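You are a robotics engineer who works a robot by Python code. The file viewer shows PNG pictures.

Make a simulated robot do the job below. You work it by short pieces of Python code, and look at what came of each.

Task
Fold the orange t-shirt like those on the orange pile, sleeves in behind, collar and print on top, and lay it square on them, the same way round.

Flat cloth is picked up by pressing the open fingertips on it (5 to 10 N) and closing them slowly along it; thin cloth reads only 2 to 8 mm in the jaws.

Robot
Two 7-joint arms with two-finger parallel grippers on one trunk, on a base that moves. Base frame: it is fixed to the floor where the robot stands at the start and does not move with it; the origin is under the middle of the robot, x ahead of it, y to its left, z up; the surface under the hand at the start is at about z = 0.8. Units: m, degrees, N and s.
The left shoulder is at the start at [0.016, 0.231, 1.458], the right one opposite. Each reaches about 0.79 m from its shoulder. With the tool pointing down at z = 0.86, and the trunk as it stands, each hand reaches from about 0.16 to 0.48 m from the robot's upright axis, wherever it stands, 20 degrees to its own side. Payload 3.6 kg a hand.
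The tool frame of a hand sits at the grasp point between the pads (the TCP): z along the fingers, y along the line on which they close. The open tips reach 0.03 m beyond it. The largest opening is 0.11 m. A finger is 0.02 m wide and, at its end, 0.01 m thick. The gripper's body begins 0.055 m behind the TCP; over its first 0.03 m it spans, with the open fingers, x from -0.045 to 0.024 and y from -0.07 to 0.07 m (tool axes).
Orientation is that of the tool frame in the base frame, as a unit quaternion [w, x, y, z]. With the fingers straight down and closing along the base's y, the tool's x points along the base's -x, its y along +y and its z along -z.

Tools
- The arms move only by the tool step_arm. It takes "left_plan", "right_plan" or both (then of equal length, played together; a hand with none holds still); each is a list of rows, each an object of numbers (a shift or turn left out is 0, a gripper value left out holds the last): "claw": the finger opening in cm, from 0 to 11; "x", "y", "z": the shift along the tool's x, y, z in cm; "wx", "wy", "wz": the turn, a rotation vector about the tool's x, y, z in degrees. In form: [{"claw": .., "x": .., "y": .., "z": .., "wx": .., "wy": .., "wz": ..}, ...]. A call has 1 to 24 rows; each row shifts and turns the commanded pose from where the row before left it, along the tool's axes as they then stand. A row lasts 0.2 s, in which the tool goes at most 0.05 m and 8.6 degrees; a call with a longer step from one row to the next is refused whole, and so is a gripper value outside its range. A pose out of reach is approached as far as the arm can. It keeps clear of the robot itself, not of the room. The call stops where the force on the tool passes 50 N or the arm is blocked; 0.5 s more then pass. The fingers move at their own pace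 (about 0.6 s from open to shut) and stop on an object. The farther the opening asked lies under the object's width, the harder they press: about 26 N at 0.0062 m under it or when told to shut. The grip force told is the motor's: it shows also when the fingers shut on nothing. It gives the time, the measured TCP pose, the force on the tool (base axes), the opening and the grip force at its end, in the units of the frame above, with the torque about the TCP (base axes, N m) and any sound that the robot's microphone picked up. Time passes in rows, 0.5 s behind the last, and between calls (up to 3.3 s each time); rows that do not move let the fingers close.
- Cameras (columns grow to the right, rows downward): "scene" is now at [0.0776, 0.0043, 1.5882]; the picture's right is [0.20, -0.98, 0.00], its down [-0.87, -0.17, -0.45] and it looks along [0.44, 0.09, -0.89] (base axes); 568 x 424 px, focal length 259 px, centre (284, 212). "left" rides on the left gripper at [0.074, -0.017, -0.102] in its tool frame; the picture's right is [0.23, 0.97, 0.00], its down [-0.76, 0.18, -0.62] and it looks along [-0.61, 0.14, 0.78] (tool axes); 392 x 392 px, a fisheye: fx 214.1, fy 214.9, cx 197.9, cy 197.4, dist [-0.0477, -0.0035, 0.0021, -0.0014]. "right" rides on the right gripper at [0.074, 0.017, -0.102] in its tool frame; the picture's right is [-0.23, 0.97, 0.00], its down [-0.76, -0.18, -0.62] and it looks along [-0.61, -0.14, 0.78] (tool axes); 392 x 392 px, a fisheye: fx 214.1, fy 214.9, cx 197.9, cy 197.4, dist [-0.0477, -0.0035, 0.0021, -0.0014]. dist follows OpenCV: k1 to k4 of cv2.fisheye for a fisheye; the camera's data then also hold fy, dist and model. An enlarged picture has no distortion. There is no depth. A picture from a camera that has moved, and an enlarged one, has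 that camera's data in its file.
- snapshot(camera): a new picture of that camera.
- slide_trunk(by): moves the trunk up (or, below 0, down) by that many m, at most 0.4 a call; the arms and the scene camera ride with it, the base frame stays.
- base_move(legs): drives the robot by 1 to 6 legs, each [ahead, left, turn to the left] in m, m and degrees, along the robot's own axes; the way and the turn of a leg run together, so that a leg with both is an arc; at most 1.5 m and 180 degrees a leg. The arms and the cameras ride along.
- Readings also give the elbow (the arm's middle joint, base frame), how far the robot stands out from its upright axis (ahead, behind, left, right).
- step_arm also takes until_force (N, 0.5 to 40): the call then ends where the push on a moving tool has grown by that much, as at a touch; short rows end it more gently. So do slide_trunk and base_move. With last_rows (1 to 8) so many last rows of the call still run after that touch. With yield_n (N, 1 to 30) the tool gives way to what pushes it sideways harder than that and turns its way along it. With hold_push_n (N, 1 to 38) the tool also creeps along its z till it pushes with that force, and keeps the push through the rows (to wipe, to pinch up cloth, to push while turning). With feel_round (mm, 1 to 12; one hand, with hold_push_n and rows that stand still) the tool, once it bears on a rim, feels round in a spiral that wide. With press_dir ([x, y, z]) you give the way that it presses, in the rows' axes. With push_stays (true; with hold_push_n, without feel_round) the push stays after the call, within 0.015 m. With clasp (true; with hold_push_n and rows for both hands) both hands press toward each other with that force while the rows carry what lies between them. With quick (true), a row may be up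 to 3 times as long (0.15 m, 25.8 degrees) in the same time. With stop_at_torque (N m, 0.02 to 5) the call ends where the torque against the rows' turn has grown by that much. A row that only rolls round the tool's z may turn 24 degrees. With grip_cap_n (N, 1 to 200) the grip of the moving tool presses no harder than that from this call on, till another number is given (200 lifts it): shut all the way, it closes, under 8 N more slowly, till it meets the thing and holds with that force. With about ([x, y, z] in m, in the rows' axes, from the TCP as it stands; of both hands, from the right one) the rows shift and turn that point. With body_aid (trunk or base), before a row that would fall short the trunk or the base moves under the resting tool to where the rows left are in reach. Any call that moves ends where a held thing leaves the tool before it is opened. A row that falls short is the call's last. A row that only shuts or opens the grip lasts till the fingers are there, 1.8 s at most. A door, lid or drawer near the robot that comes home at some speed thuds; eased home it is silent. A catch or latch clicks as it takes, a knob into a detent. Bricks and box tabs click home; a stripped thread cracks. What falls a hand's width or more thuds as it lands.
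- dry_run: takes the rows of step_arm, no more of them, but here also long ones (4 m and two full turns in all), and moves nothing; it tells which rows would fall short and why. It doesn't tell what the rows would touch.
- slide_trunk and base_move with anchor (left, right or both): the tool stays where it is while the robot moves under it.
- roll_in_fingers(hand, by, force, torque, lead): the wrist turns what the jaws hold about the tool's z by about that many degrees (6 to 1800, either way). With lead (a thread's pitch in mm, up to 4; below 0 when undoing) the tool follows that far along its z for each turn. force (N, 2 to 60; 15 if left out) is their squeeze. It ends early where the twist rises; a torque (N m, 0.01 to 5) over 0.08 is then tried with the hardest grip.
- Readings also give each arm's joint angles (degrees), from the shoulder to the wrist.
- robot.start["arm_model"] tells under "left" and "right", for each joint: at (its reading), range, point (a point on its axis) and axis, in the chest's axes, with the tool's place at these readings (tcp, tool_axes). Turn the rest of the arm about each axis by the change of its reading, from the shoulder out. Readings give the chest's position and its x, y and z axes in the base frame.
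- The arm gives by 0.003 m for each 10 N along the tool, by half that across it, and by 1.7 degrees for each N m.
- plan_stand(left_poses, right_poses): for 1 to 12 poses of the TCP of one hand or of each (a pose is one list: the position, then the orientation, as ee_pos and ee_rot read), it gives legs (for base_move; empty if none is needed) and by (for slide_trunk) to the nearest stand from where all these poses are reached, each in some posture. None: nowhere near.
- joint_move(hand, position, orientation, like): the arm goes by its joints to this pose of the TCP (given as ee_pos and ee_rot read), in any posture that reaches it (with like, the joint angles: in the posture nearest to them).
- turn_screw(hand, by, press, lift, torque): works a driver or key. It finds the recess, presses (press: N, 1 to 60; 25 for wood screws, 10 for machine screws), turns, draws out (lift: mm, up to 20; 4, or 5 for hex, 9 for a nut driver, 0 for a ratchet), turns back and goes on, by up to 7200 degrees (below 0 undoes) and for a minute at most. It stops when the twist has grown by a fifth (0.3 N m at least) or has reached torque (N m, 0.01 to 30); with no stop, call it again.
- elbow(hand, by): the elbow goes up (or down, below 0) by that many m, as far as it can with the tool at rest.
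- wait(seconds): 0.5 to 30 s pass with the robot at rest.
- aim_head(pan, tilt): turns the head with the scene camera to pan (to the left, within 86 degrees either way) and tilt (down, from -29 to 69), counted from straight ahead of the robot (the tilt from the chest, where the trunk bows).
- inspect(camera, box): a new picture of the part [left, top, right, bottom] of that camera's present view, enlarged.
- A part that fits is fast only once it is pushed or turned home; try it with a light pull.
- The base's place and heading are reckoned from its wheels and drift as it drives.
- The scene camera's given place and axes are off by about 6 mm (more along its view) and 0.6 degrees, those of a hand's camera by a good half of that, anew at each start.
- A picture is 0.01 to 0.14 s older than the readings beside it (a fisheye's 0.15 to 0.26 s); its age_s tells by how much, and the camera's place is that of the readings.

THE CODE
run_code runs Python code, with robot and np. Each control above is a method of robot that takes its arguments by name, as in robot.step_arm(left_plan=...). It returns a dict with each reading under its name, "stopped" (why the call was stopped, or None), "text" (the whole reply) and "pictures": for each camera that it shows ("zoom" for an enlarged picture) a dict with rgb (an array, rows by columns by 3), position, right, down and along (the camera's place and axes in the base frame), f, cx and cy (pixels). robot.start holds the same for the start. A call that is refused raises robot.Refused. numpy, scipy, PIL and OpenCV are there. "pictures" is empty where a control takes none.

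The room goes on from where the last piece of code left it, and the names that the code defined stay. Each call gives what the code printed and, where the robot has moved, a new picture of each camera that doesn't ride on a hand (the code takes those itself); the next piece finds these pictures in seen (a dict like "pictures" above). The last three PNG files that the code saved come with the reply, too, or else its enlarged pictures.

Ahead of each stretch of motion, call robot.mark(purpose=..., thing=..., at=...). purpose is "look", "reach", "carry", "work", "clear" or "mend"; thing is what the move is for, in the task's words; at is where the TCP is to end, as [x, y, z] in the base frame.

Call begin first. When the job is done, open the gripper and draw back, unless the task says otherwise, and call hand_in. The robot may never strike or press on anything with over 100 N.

Request:
begin()

```text
The code runs in /workdir/runs/start0.
clock: 0.0
left_ee_pos: [0.378, 0.2719, 1.045]
left_ee_rot: [0.003, -0.006, 1.0, -0.002]
left_ft_force: [0.1, 0.1, 0.0]
left_wrist_torque: [-0.01, 0.01, 0.0]
left_opening: 0.11
left_grasp_force: 0.1
left_joint angles: [11.8, -6.1, 11.7, 101.8, 48.6, -144.1, 43.3]
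left_elbow: [0.104, 0.2049, 1.1581]
right_ee_pos: [0.3331, -0.069, 1.0562]
right_ee_rot: [-0.005, -0.012, 1.0, 0.002]
right_ft_force: [0.2, 0.1, 0.0]
right_wrist_torque: [-0.01, 0.02, 0.0]
right_opening: 0.11
right_grasp_force: 0.1
right_joint angles: [62.9, 24.0, -97.5, 104.0, -147.4, 94.2, -124.2]
right_elbow: [0.286, -0.3491, 1.3159]
trunk travel left (down, up): [-0.571, 0.192]
robot x, y, heading: [-0.0015, -0.0126, 0.7]
stands out: [0.44, 0.32, 0.34, 0.4]
chest position: [0.0018, -0.0088, 1.4576]
chest axes: [[0.9998, 0.0165, -0.0126], [-0.0165, 0.9999, -0.0014], [0.0126, 0.0016, 0.9999]]
head pan, tilt: [10.3, 63.0]
at 0 s; pictures: scene
```

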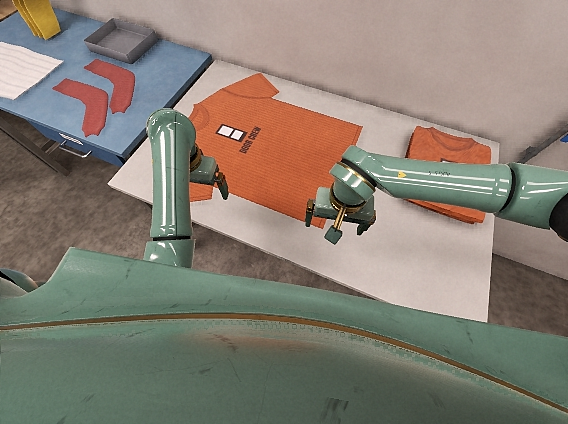

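```python
from PIL import Image
import cv2, json
s=robot.start
print(s.keys())
for k,v in s['pictures']['scene'].items():
    if k!='rgb': print(k,v)
print(s['arm_model'])
def save(p,name,scale=1):
    im=Image.fromarray(np.asarray(p['rgb']).astype(np.uint8))
    if scale!=1: im=im.resize((int(im.width*scale),int(im.height*scale)),Image.LANCZOS)
    im.save(name)
z1=robot.inspect(camera='scene',box=[160,50,380,240])
z2=robot.inspect(camera='scene',box=[385,110,515,240])
save(z1['pictures']['zoom'],'z1.png');save(z2['pictures']['zoom'],'z2.png')
l=robot.snapshot(camera='left'); r=robot.snapshot(camera='right')
Image.fromarray(np.hstack([l['pictures']['left']['rgb'],r['pictures']['right']['rgb']])).resize((1568,784),Image.LANCZOS).save('h.png')
print(z1['text']); print({k:v for k,v in z1['pictures']['zoom'].items() if k!='rgb'})
print({k:v for k,v in l['pictures']['left'].items() if k!='rgb'})
```

```text
dict_keys(['stopped', 'text', 'clock', 'left_ee_pos', 'left_ee_rot', 'left_ft_force', 'left_wrist_torque', 'left_opening', 'left_grasp_force', 'left_joint angles', 'left_elbow', 'right_ee_pos', 'right_ee_rot', 'right_ft_force', 'right_wrist_torque', 'right_opening', 'right_grasp_force', 'right_joint angles', 'right_elbow', 'trunk travel left (down, up)', 'robot x, y, heading', 'stands out', 'chest position', 'chest axes', 'head pan, tilt', 'pictures', 'arm_model'])
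position [0.0776 0.0043 1.5882]
right [ 0.1952 -0.9808  0.0011]
down [-0.8744 -0.1745 -0.4527]
along [ 0.4442  0.0874 -0.8917]
f 259.4
cx 284.0
cy 212.0
age_s 0.022
{'left': {'at': [11.77, -6.11, 11.67, 101.83, 48.55, -144.07, 43.35], 'range': [[-66.0, 170.0], [-23.0, 147.0], [-147.0, 147.0], [2.0, 144.0], [-164.0, 164.0], [-164.0, 164.0], [-172.0, 172.0]], 'point': [[0.0178, 0.1718, 0.0005], [0.0178, 0.2398, 0.0006], [0.0369, 0.23, -0.0905], [0.1096, 0.2129, -0.2978], [0.2042, 0.2312, -0.2898], [0.3806, 0.2739, -0.2161], [0.3817, 0.2739, -0.2711]], 'axis': [[0.0, -1.0, -0.0014], [0.9786, -0.0003, 0.2056], [-0.2045, 0.1051, 0.9732], [0.1766, -0.974, 0.1423], [-0.9005, -0.2182, -0.3762], [-0.6072, -0.6273, 0.4877], [-0.0213, 0.0005, 0.9998]], 'slides': [False, False, False, False, False, False, False], 'tcp': [0.3846, 0.2738, -0.4061], 'tool_axes': [[-0.9998, 0.0036, -0.0213], [0.0036, 1.0, -0.0005], [0.0213, -0.0005, -0.9998]]}, 'right': {'at': [62.9, 24.03, -97.47, 104.04, -147.42, 94.19, -124.23], 'range': [[-66.0, 170.0], [-23.0, 147.0], [-147.0, 147.0], [2.0, 144.0], [-164.0, 164.0], [-164.0, 164.0], [-172.0, 172.0]], 'point': [[0.0178, -0.1756, 0.0], [0.0178, -0.2436, -0.0001], [0.0939, -0.2817, -0.039], [0.2804, -0.3441, -0.1384], [0.3143, -0.2591, -0.1696], [0.3327, -0.0676, -0.2064], [0.333, -0.0672, -0.2614]], 'axis': [[0.0, -1.0, -0.0014], [-0.4541, 0.0012, -0.8909], [0.8137, -0.4066, -0.4153], [0.4974, 0.1175, 0.8595], [0.0944, 0.9776, -0.1882], [-0.7178, 0.4847, -0.4998], [0.0041, 0.007, -1.0]], 'slides': [False, False, False, False, False, False, False], 'tcp': [0.3335, -0.0663, -0.3964], 'tool_axes': [[-1.0, -0.0081, -0.0042], [-0.0081, 0.9999, 0.0069], [0.0041, 0.007, -1.0]]}}
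2.23 times; it has an f, cx and cy of its own
{'position': array([0.0776, 0.0043, 1.5882]), 'right': array([ 0.1952, -0.9808,  0.0011]), 'down': array([-0.8744, -0.1745, -0.4527]), 'along': array([ 0.4442,  0.0874, -0.8917]), 'f': 578.9, 'cx': 315.2, 'cy': 361.5, 'age_s': 0.022}
{'position': array([0.3038, 0.2535, 1.1459]), 'right': array([-0.2388,  0.971 , -0.0059]), 'down': array([0.7554, 0.1896, 0.6273]), 'along': array([ 0.6102,  0.1454, -0.7788]), 'f': 214.1, 'cx': 197.9, 'cy': 197.4, 'fy': 214.9, 'dist': array([-0.0477, -0.0035,  0.0021, -0.0014]), 'model': 'fisheye', 'age_s': 0.187}
at 0 s; pictures: z1.png, z2.png, h.png
```

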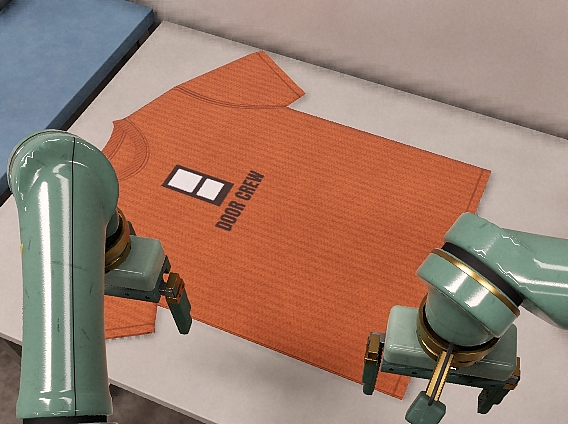

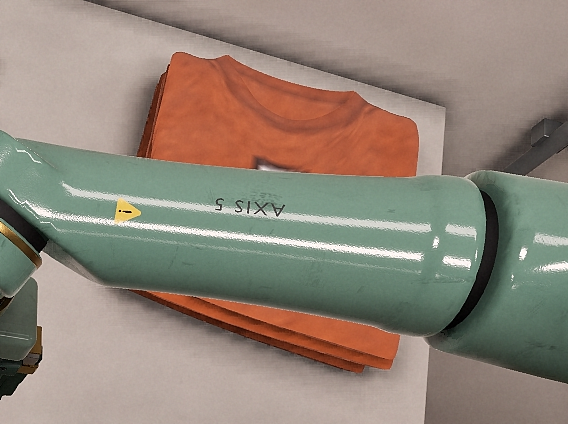

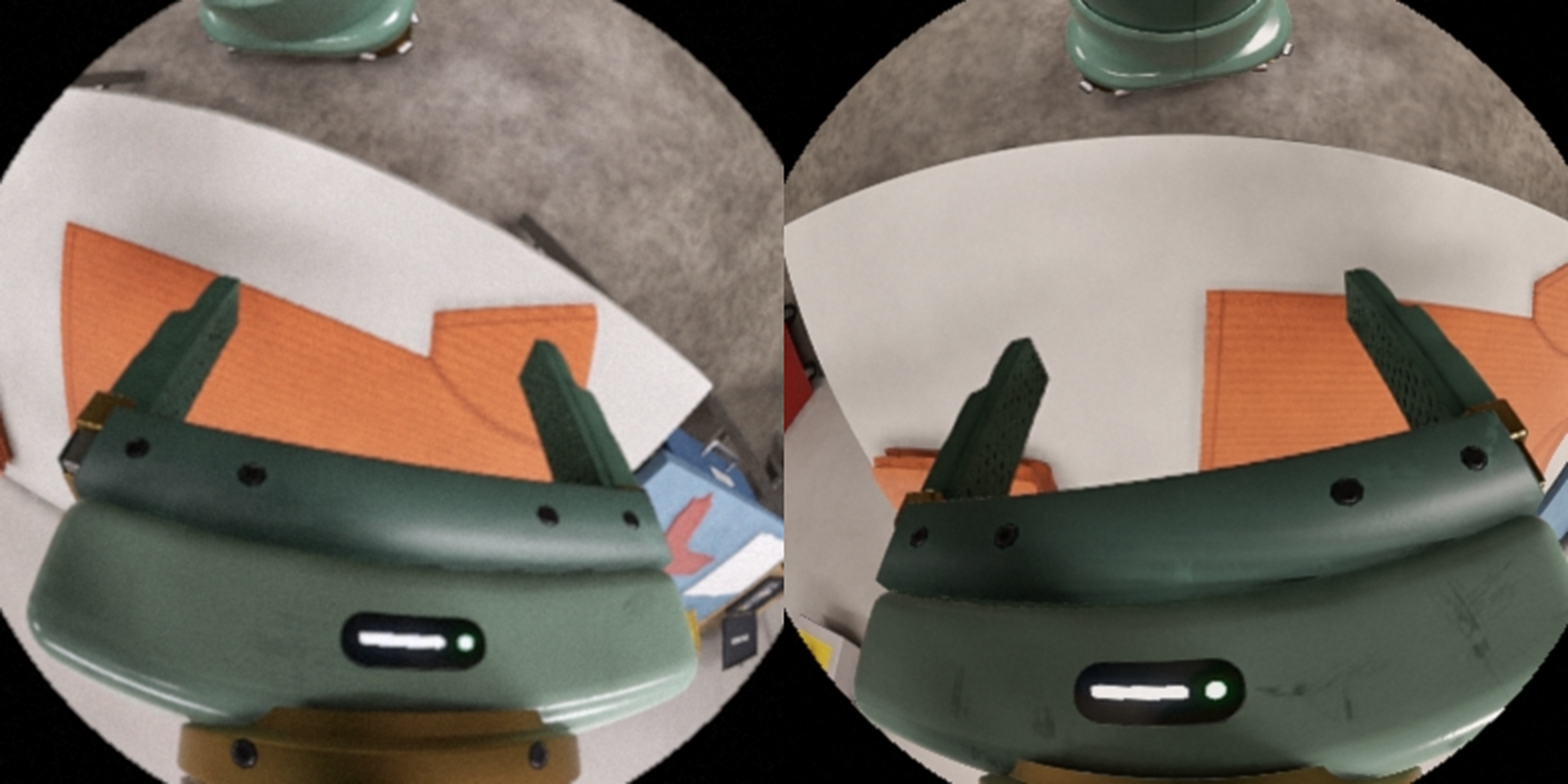

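```python
from scipy.spatial.transform import Rotation as Rot
from PIL import ImageDraw
def proj(p,X):
    X=np.asarray(X,float); d=X-np.asarray(p['position'])
    x=d@np.asarray(p['right']); y=d@np.asarray(p['down']); z=d@np.asarray(p['along'])
    if p.get('model')=='fisheye':
        r=np.hypot(x,y); th=np.arctan2(r,z); k=p['dist']
        td=th*(1+k[0]*th**2+k[1]*th**4+k[2]*th**6+k[3]*th**8)
        return np.stack([p['cx']+p['f']*td*x/(r+1e-12),p['cy']+p['fy']*td*y/(r+1e-12)],-1)
    z=np.where(z>1e-3,z,1e-3)
    return np.stack([p['cx']+p['f']*x/z,p['cy']+p['f']*y/z],-1)
def ray(p,u,v):
    if p.get('model')=='fisheye':
        a=(u-p['cx'])/p['f']; b=(v-p['cy'])/p['fy']; td=np.hypot(a,b); th=td;k=p['dist']
        for _ in range(30): th=td/(1+k[0]*th**2+k[1]*th**4+k[2]*th**6+k[3]*th**8)
        c=np.array([np.sin(th)*a/(td+1e-12),np.sin(th)*b/(td+1e-12),np.cos(th)])
    else: c=np.array([(u-p['cx'])/p['f'],(v-p['cy'])/p['f'],1.])
    d=c[0]*np.asarray(p['right'])+c[1]*np.asarray(p['down'])+c[2]*np.asarray(p['along'])
    return d/np.linalg.norm(d)
def onz(p,u,v,z=0.8):
    d=ray(p,u,v); o=np.asarray(p['position']); return o+d*(z-o[2])/d[2]
def tri(obs):
    A=np.zeros((3,3));b=np.zeros(3)
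    for p,u,v in obs:
        d=ray(p,u,v);M=np.eye(3)-np.outer(d,d);A+=M;b+=M@np.asarray(p['position'])
    return np.linalg.solve(A,b)
def ortho(ps,name,xr=(0.1,1.0),yr=(-0.7,0.8),z=0.8,res=0.001,grid=0.1,pts=None):
    if isinstance(ps,dict): ps=[ps]
    xs=np.arange(xr[1],xr[0],-res); ys=np.arange(yr[1],yr[0],-res)
    Y,X=np.meshgrid(ys,xs); P=np.stack([X,Y,np.full_like(X,z)],-1)
    out=np.zeros(X.shape+(3,),np.uint8)
    for p in ps:
        uv=proj(p,P).astype(np.float32); rgb=np.asarray(p['rgb']).astype(np.uint8)
        im=cv2.remap(rgb,uv[...,0],uv[...,1],cv2.INTER_CUBIC)
        m=(uv[...,0]>=0)&(uv[...,0]<rgb.shape[1]-1)&(uv[...,1]>=0)&(uv[...,1]<rgb.shape[0]-1)
        out[m]=im[m]
    raw=out.copy()
    im=Image.fromarray(out); d=ImageDraw.Draw(im,'RGBA')
    if grid:
        for x in np.arange(np.ceil(xr[0]/grid)*grid,xr[1],grid):
            r=(xr[1]-x)/res; d.line([(0,r),(im.width,r)],fill=(0,255,255,70)); d.text((2,r),'%.2f'%x,fill=(0,0,255,255))
        for y in np.arange(np.ceil(yr[0]/grid)*grid,yr[1],grid):
            c=(yr[1]-y)/res; d.line([(c,0),(c,im.height)],fill=(0,255,255,70)); d.text((c+2,2),'%.2f'%y,fill=(0,0,255,255))
    if pts is not None:
        for q in pts:
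            c=(yr[1]-q[1])/res;r=(xr[1]-q[0])/res; d.ellipse([c-3,r-3,c+3,r+3],outline=(0,255,0,255))
    if name: im.save(name)
    return raw
S0=s['pictures']['scene'];Z1=z1['pictures']['zoom'];Z2=z2['pictures']['zoom'];L0=l['pictures']['left'];R0=r['pictures']['right']
ortho([S0,Z1,Z2],'o1.png');ortho(L0,'o2.png');ortho(R0,'o3.png')
```

```text
at 0 s; pictures: o1.png, o2.png, o3.png
```

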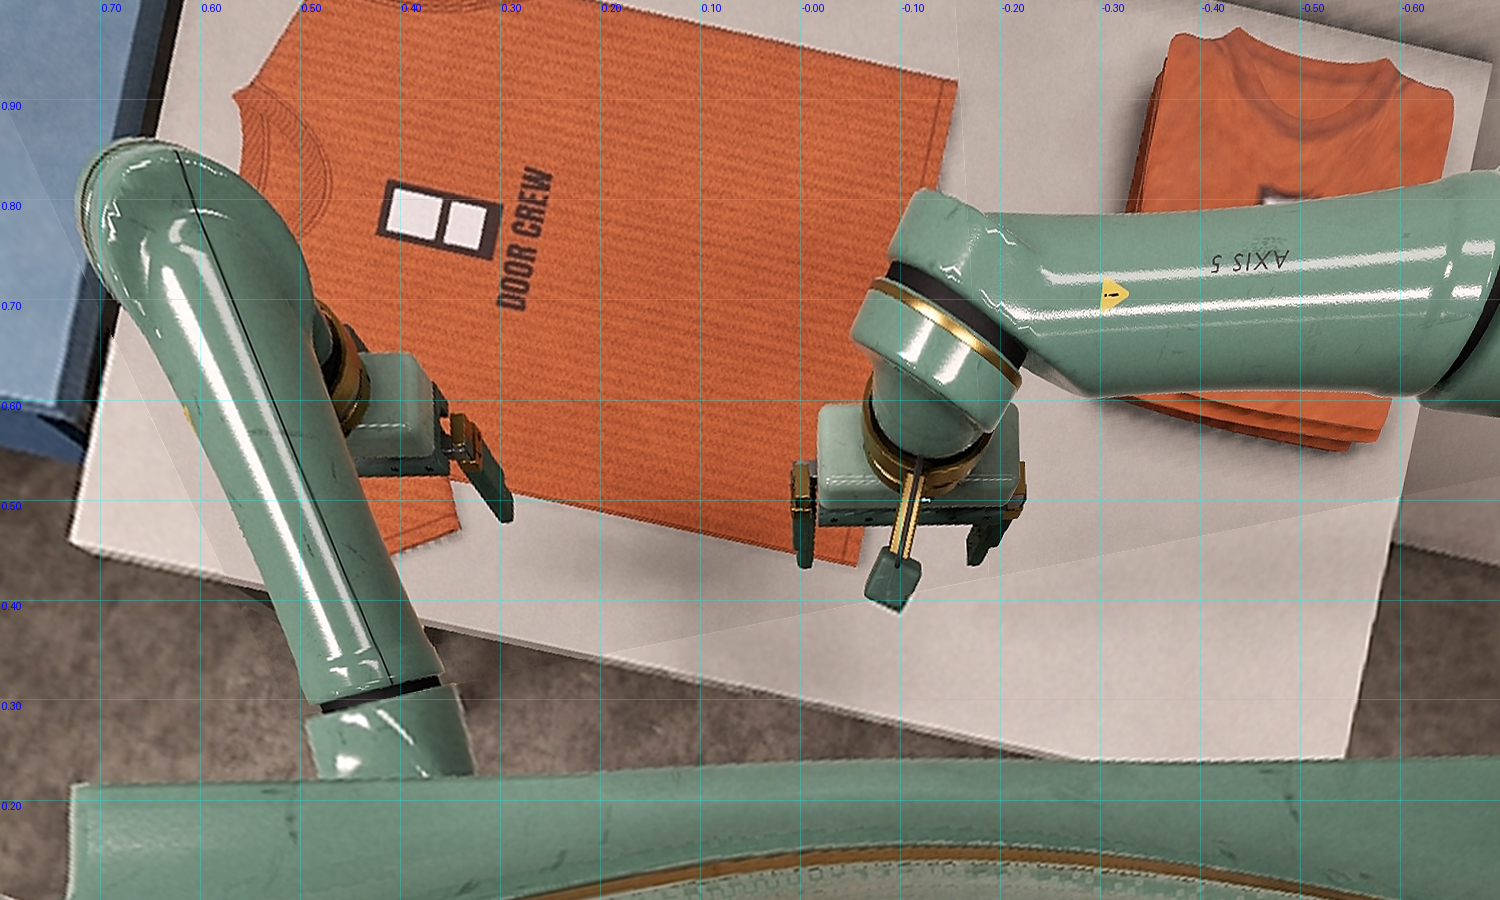

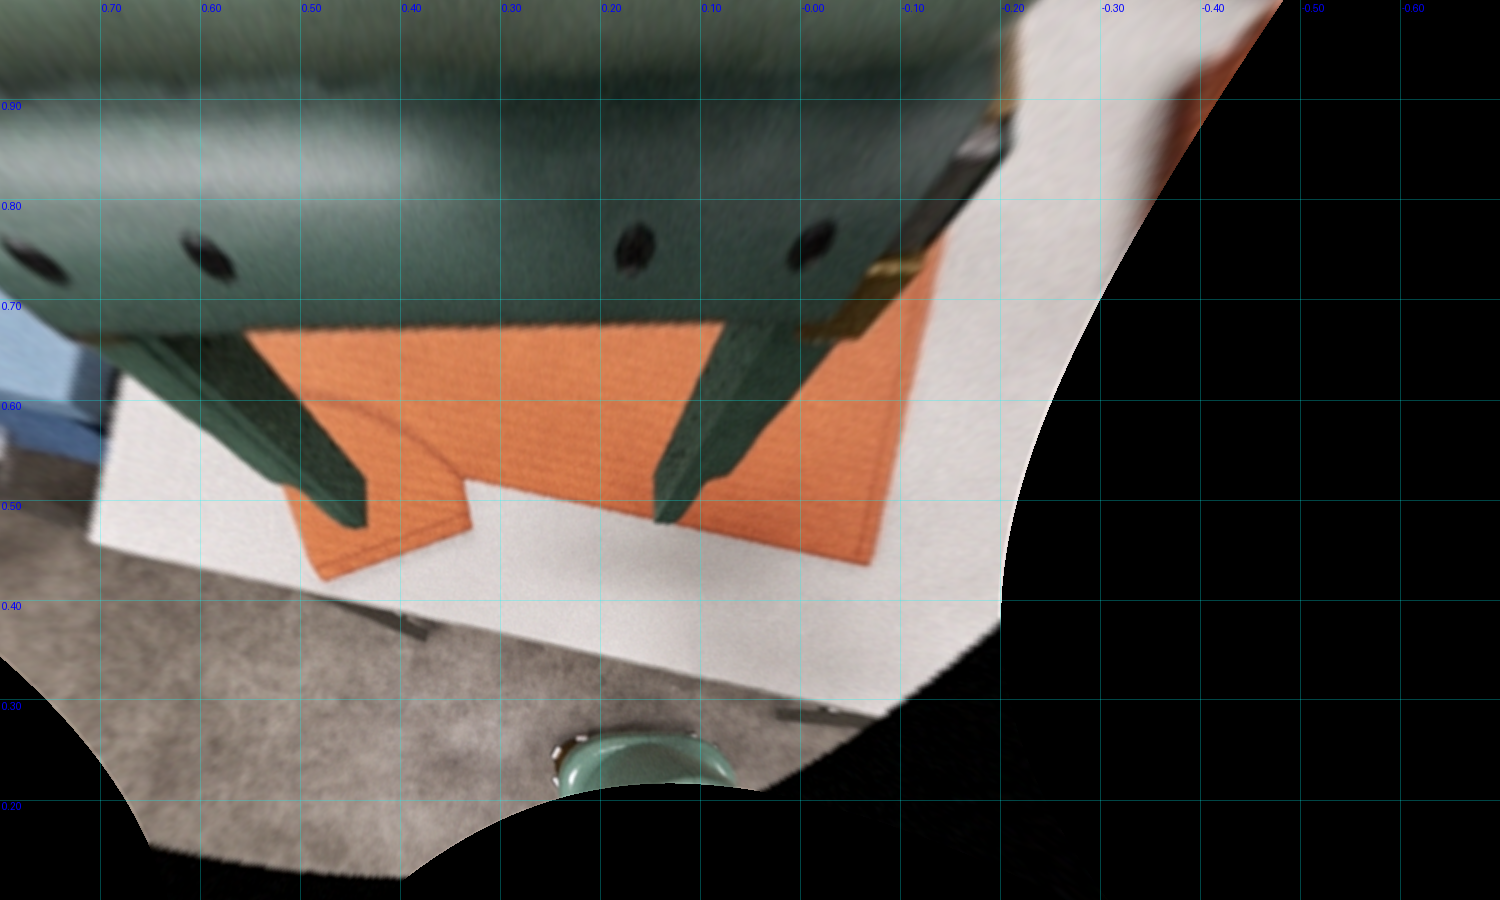

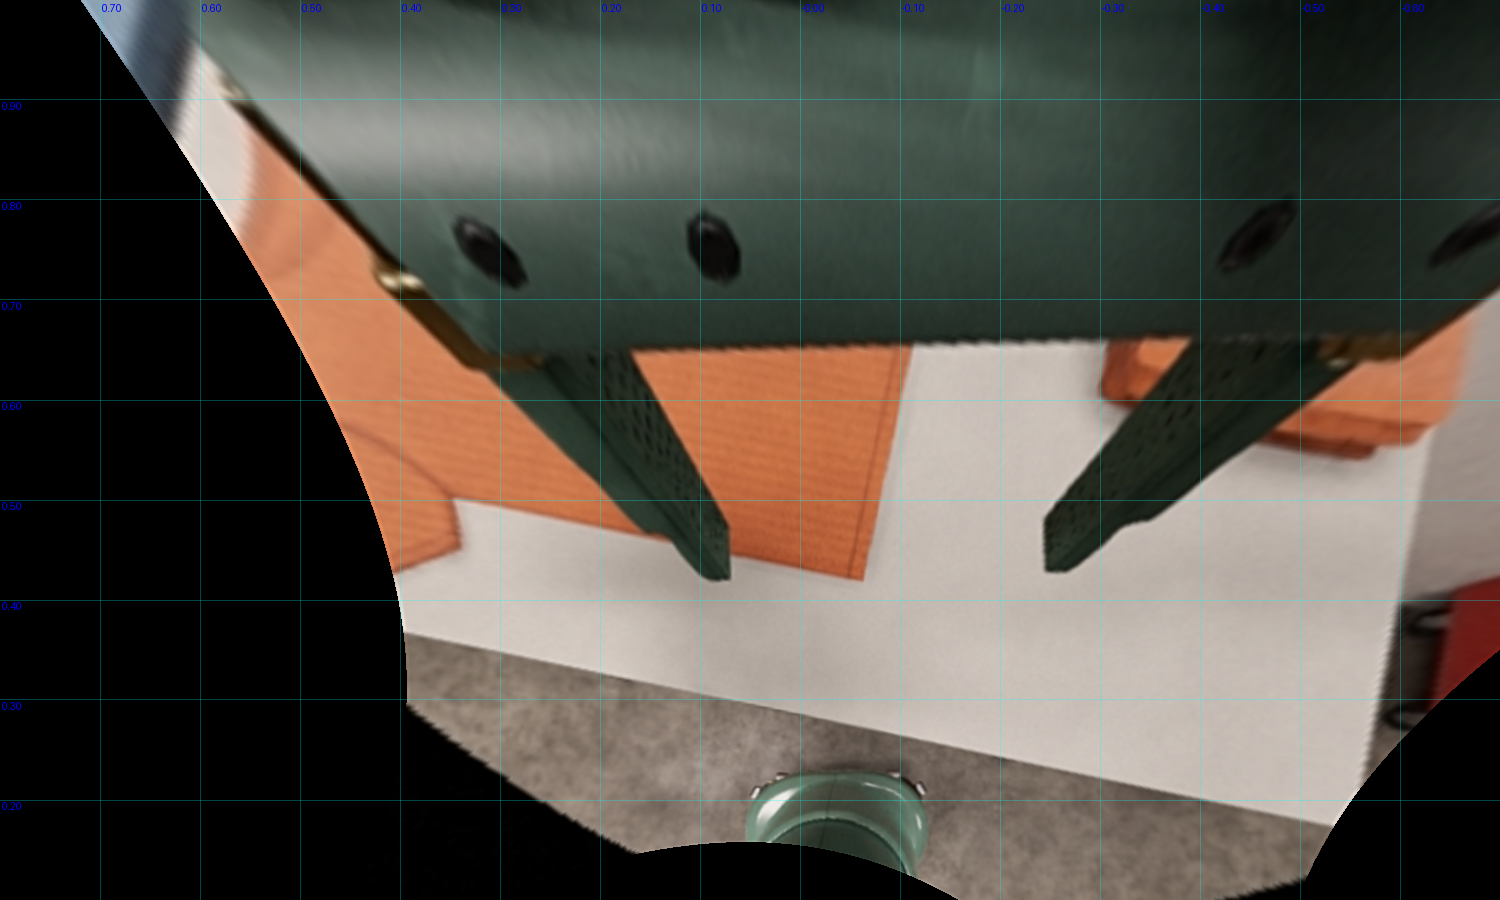

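```python
a=robot.inspect(camera='scene',box=[468,90,568,330]); save(a['pictures']['zoom'],'a.png',2)
b=robot.inspect(camera='right',box=[0,60,160,392]); save(b['pictures']['zoom'],'b.png',2)
c=robot.inspect(camera='scene',box=[175,65,285,150]); save(c['pictures']['zoom'],'c.png',2)
def quat(R): 
    q=Rot.from_matrix(R).as_quat(); return [float(q[3]),float(q[0]),float(q[1]),float(q[2])]
def mat(q): return Rot.from_quat([q[1],q[2],q[3],q[0]]).as_matrix()
RD=np.diag([-1.,1,-1])
def Rz(a): return Rot.from_euler('z',a,degrees=True).as_matrix()
def Ry(a): return Rot.from_euler('y',a,degrees=True).as_matrix()
def Rx(a): return Rot.from_euler('x',a,degrees=True).as_matrix()
for x in [0.5,0.6,0.7,0.8,0.9,1.0]:
  for tilt in [0,30,60]:
    R=Ry(-tilt)@RD
    try:
        o=robot.plan_stand(left_poses=[[x,0.14,0.86]+quat(R)],right_poses=[[x,-0.14,0.86]+quat(R)])
        print(x,tilt,o['text'])
    except Exception as e: print(x,tilt,e)
```

```text
0.5 0 legs: []
by: -0.3
0.5 30 legs: []
by: -0.2
0.5 60 legs: []
by: -0.2
0.6 0 legs: [[0.075, 0.0, 0.0]]
by: -0.3
0.6 30 legs: []
by: -0.3
0.6 60 legs: []
by: -0.3
0.7 0 legs: [[0.225, 0.075, 0.0]]
by: -0.3
0.7 30 legs: [[0.075, 0.0, 0.0]]
by: -0.3
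0.7 60 legs: []
by: -0.4
0.8 0 legs: [[0.225, 0.075, 0.0]]
by: -0.3
0.8 30 legs: [[0.225, 0.075, 0.0]]
by: -0.3
0.8 60 legs: []
by: -0.5
0.9 0 legs: None
by: None
0.9 30 legs: [[0.225, 0.075, 0.0]]
by: -0.3
0.9 60 legs: [[0.225, 0.075, 0.0]]
by: -0.3
1.0 0 legs: None
by: None
1.0 30 legs: None
by: None
1.0 60 legs: None
by: None
at 0 s; pictures: scene, a.png, b.png, c.png
```

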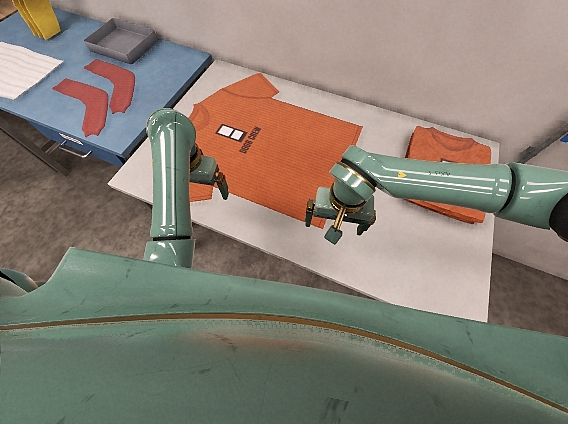

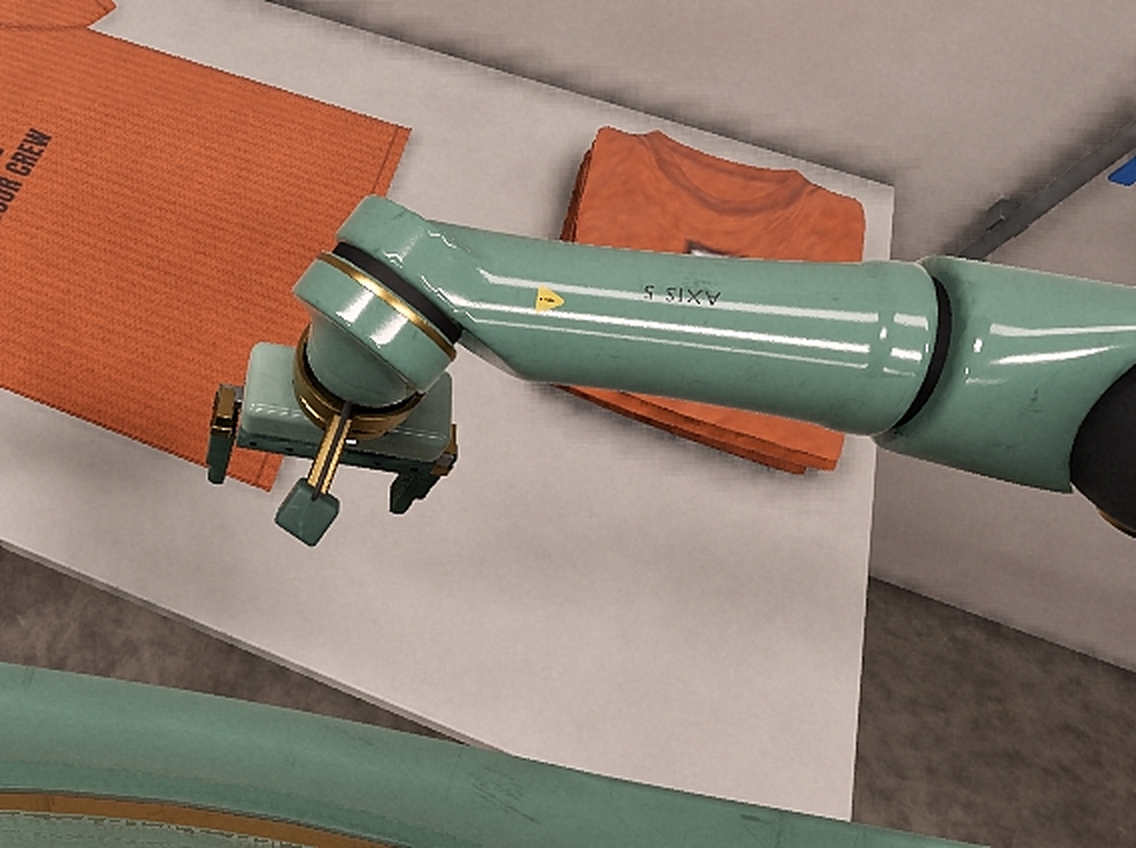

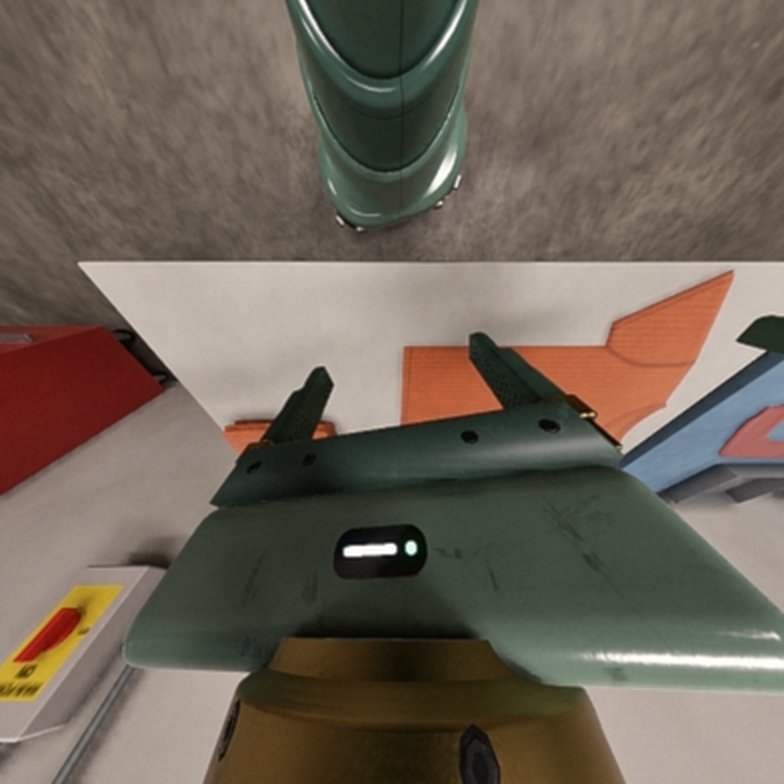

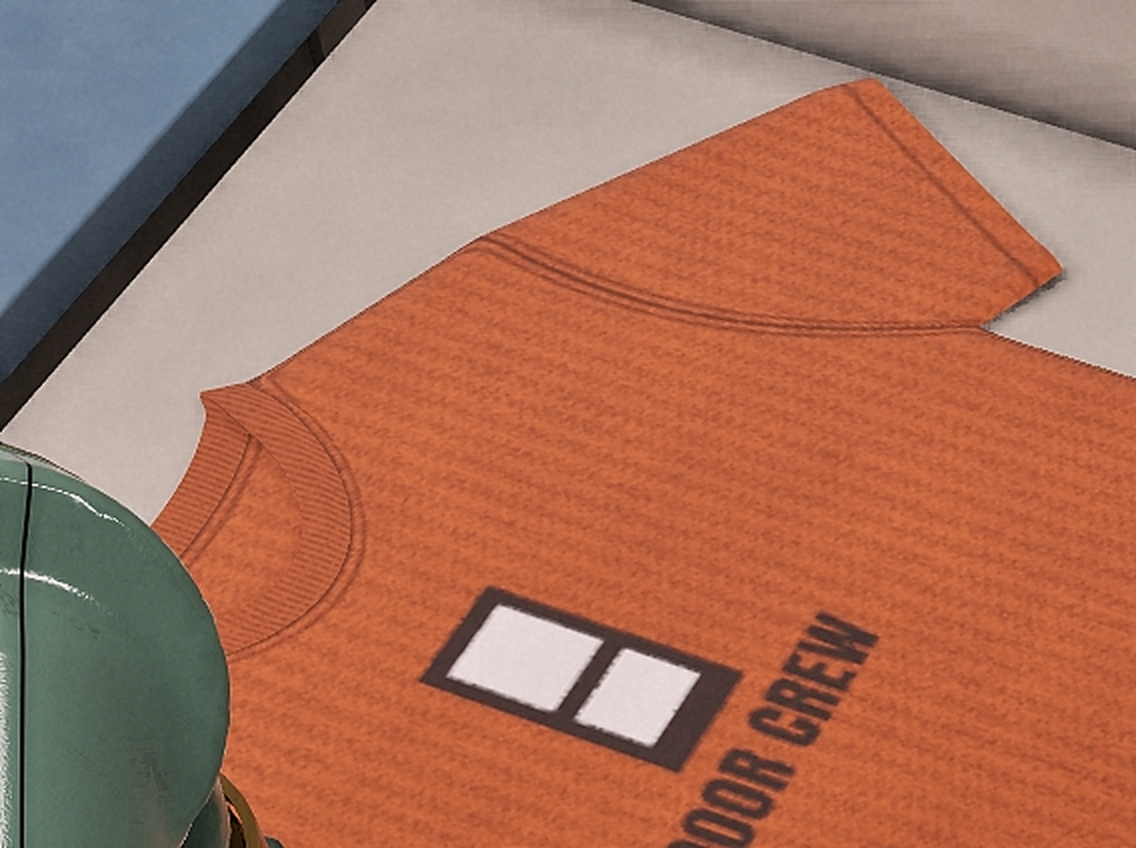

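```python
bl=robot.inspect(camera='left',box=[0,0,392,392])['pictures']['zoom']; br=robot.inspect(camera='right',box=[0,0,392,392])['pictures']['zoom']
Image.fromarray(np.hstack([bl['rgb'],br['rgb']])).resize((1568,784),Image.LANCZOS).save('a.png')
print({k:v for k,v in bl.items() if k!='rgb'});print({k:v for k,v in br.items() if k!='rgb'})
# table frame
A=np.array([0.458,0.728]);B=np.array([0.243,-0.28]); d=(A-B)/np.linalg.norm(A-B); print(np.degrees(np.arctan2(d[1],d[0]))-90)
c=robot.inspect(camera='scene',box=[290,190,340,235]); save(c['pictures']['zoom'],'c.png',2)
c=robot.inspect(camera='right',box=[195,125,255,185]); save(c['pictures']['zoom'],'b.png',2)
```

```text
{'position': array([0.3038, 0.2535, 1.1459]), 'right': array([-0.2388,  0.971 , -0.0059]), 'down': array([0.7554, 0.1896, 0.6273]), 'along': array([ 0.6102,  0.1454, -0.7788]), 'f': 91.4, 'cx': 195.8, 'cy': 195.8, 'age_s': 0.187}
{'position': array([ 0.2593, -0.0534,  1.1591]), 'right': array([2.041e-01, 9.789e-01, 6.000e-04]), 'down': array([ 0.7723, -0.1614,  0.6144]), 'along': array([ 0.6016, -0.1249, -0.789 ]), 'f': 91.4, 'cx': 195.8, 'cy': 195.8, 'age_s': 0.222}
-12.040400454898432
at 0 s; pictures: a.png, c.png, b.png
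```

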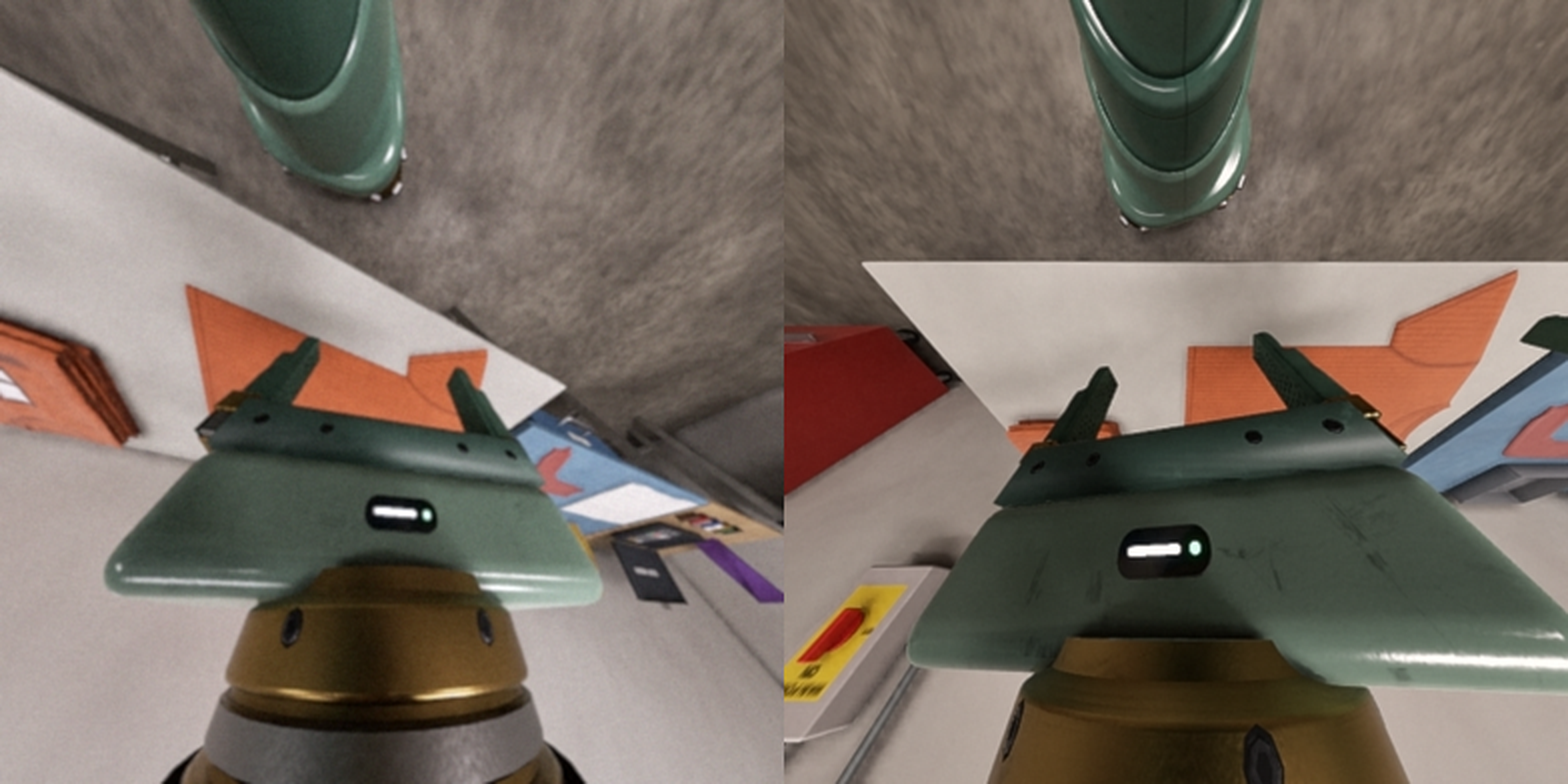

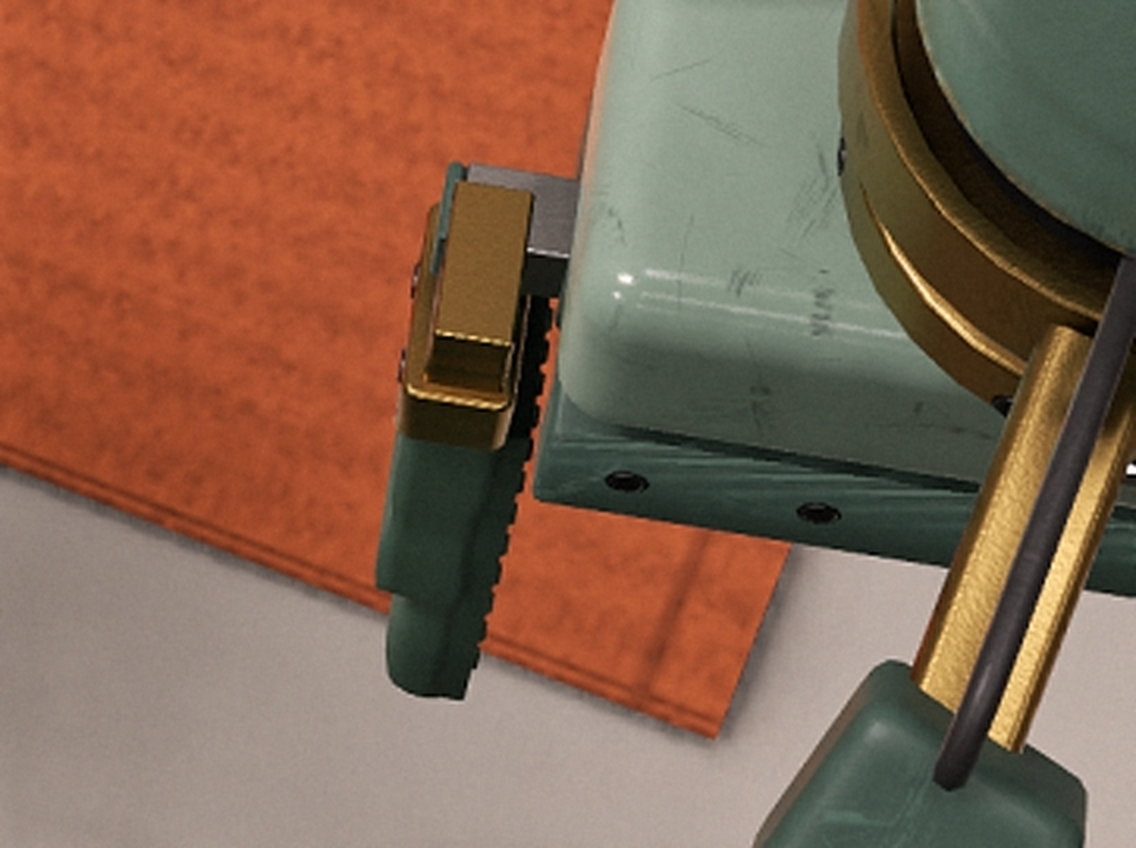

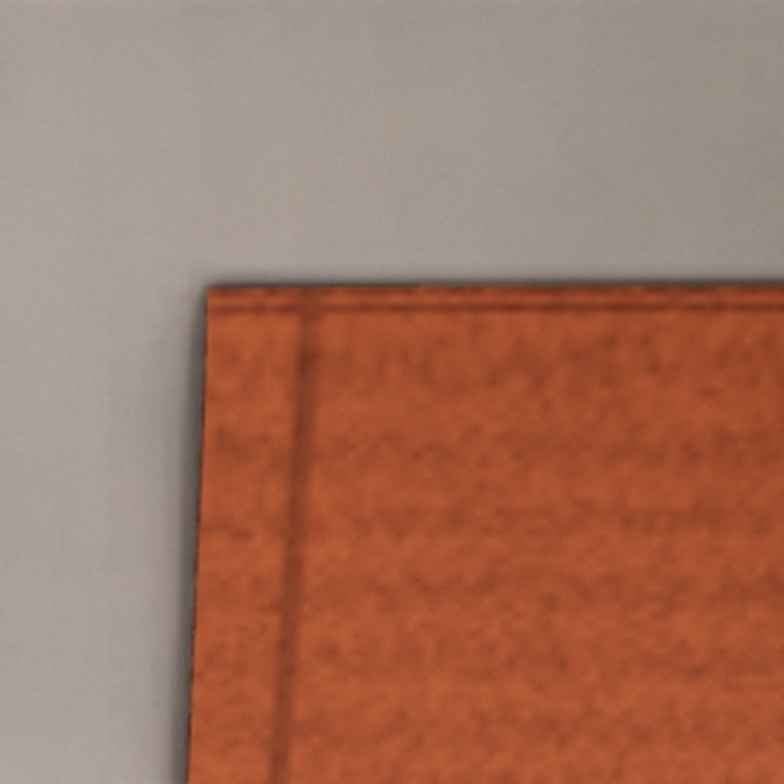

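```python
print('ring',tri([(bl,160,48),(br,199,85)]), 'basefront',tri([(bl,172,97),(br,199,112)]))
for z in [0.3,0.5,0.7,0.8]: print(z,onz(br,199,38,z),onz(br,199,85,z))
TH=-12.0
U=np.array([np.cos(np.radians(TH)),np.sin(np.radians(TH)),0]);V=np.array([-U[1],U[0],0]);Zv=np.array([0,0,1.])
print('corner R',onz(br,39.5,131.5), 'corner L',onz(bl,283,193),onz(S0,107,184),'far R',onz(Z2,446,108),'far L',onz(Z1,163,20))
O=np.array([0.180,-0.535,0])
def W(u,v,z=0.8): return O+U*u+V*v+Zv*z
def T(p): 
    p=np.asarray(p,float); return np.array([(p-O)@U,(p-O)@V,p[2]])
def orthoT(ps,name,ur=(-0.1,0.9),vr=(-0.1,1.4),z=0.8,res=0.001,grid=0.1,pts=None,lines=None):
    if isinstance(ps,dict): ps=[ps]
    us=np.arange(ur[1],ur[0],-res); vs=np.arange(vr[1],vr[0],-res)
    Vv,Uu=np.meshgrid(vs,us); P=O+Uu[...,None]*U+Vv[...,None]*V+z*Zv
    out=np.zeros(Uu.shape+(3,),np.uint8)
    for p in ps:
        uv=proj(p,P).astype(np.float32); rgb=np.asarray(p['rgb']).astype(np.uint8)
        im=cv2.remap(rgb,uv[...,0],uv[...,1],cv2.INTER_CUBIC)
        m=(uv[...,0]>=0)&(uv[...,0]<rgb.shape[1]-1)&(uv[...,1]>=0)&(uv[...,1]<rgb.shape[0]-1)
        out[m]=im[m]
    raw=out.copy()
    im=Image.fromarray(out); d=ImageDraw.Draw(im,'RGBA')
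    if grid:
        for x in np.arange(np.ceil(ur[0]/grid)*grid,ur[1],grid):
            r=(ur[1]-x)/res; d.line([(0,r),(im.width,r)],fill=(0,255,255,70)); d.text((2,r),'%.2f'%x,fill=(0,0,255,255))
        for y in np.arange(np.ceil(vr[0]/grid)*grid,vr[1],grid):
            c=(vr[1]-y)/res; d.line([(c,0),(c,im.height)],fill=(0,255,255,70)); d.text((c+2,2),'%.2f'%y,fill=(0,0,255,255))
    if pts is not None:
        for q in pts:
            c=(vr[1]-q[1])/res;r=(ur[1]-q[0])/res; d.ellipse([c-3,r-3,c+3,r+3],outline=(0,255,0,255))
    if lines is not None:
        for L in lines: d.line([((vr[1]-q[1])/res,(ur[1]-q[0])/res) for q in L],fill=(0,255,0,255))
    if name: im.save(name)
    return raw
orthoT([S0,Z1,Z2],'o1.png')
bl2=robot.inspect(camera='left',box=[0,170,40,290])['pictures']['zoom']; save(bl2,'a.png',2)
print({k:v for k,v in bl2.items() if k!='rgb'})
orthoT([bl],'o2.png',z=0.8)
print(T([-0.0015,-0.0126,0]))
```

```text
ring [0.07449084 0.00506723 0.32738589] basefront [ 0.17780003 -0.00283106 -0.05111823]
0.3 [-0.07724412  0.03392794  0.3       ] [0.07587419 0.00542904 0.3       ]
0.5 [0.00110394 0.01359784 0.5       ] [ 0.11857604 -0.00826647  0.5       ]
0.7 [ 0.07945201 -0.00673226  0.7       ] [ 0.16127789 -0.02196197  0.7       ]
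0.8 [ 0.11862605 -0.01689731  0.8       ] [ 0.18262882 -0.02880972  0.8       ]
corner R [ 0.17388088 -0.54855355  0.8       ] corner L [0.45841825 0.71230884 0.8       ] [0.45637458 0.72886469 0.8       ] far R [ 0.93549226 -0.69294299  0.8       ] far L [1.22369501 0.569597   0.8       ]
{'position': array([0.3038, 0.2535, 1.1459]), 'right': array([-0.2388,  0.971 , -0.0059]), 'down': array([0.7554, 0.1896, 0.6273]), 'along': array([ 0.6102,  0.1454, -0.7788]), 'f': 390.0, 'cx': 717.5, 'cy': 79.4, 'age_s': 0.187}
[-0.28614686  0.47324833  0.        ]
at 0 s; pictures: o1.png, a.png, o2.png
```

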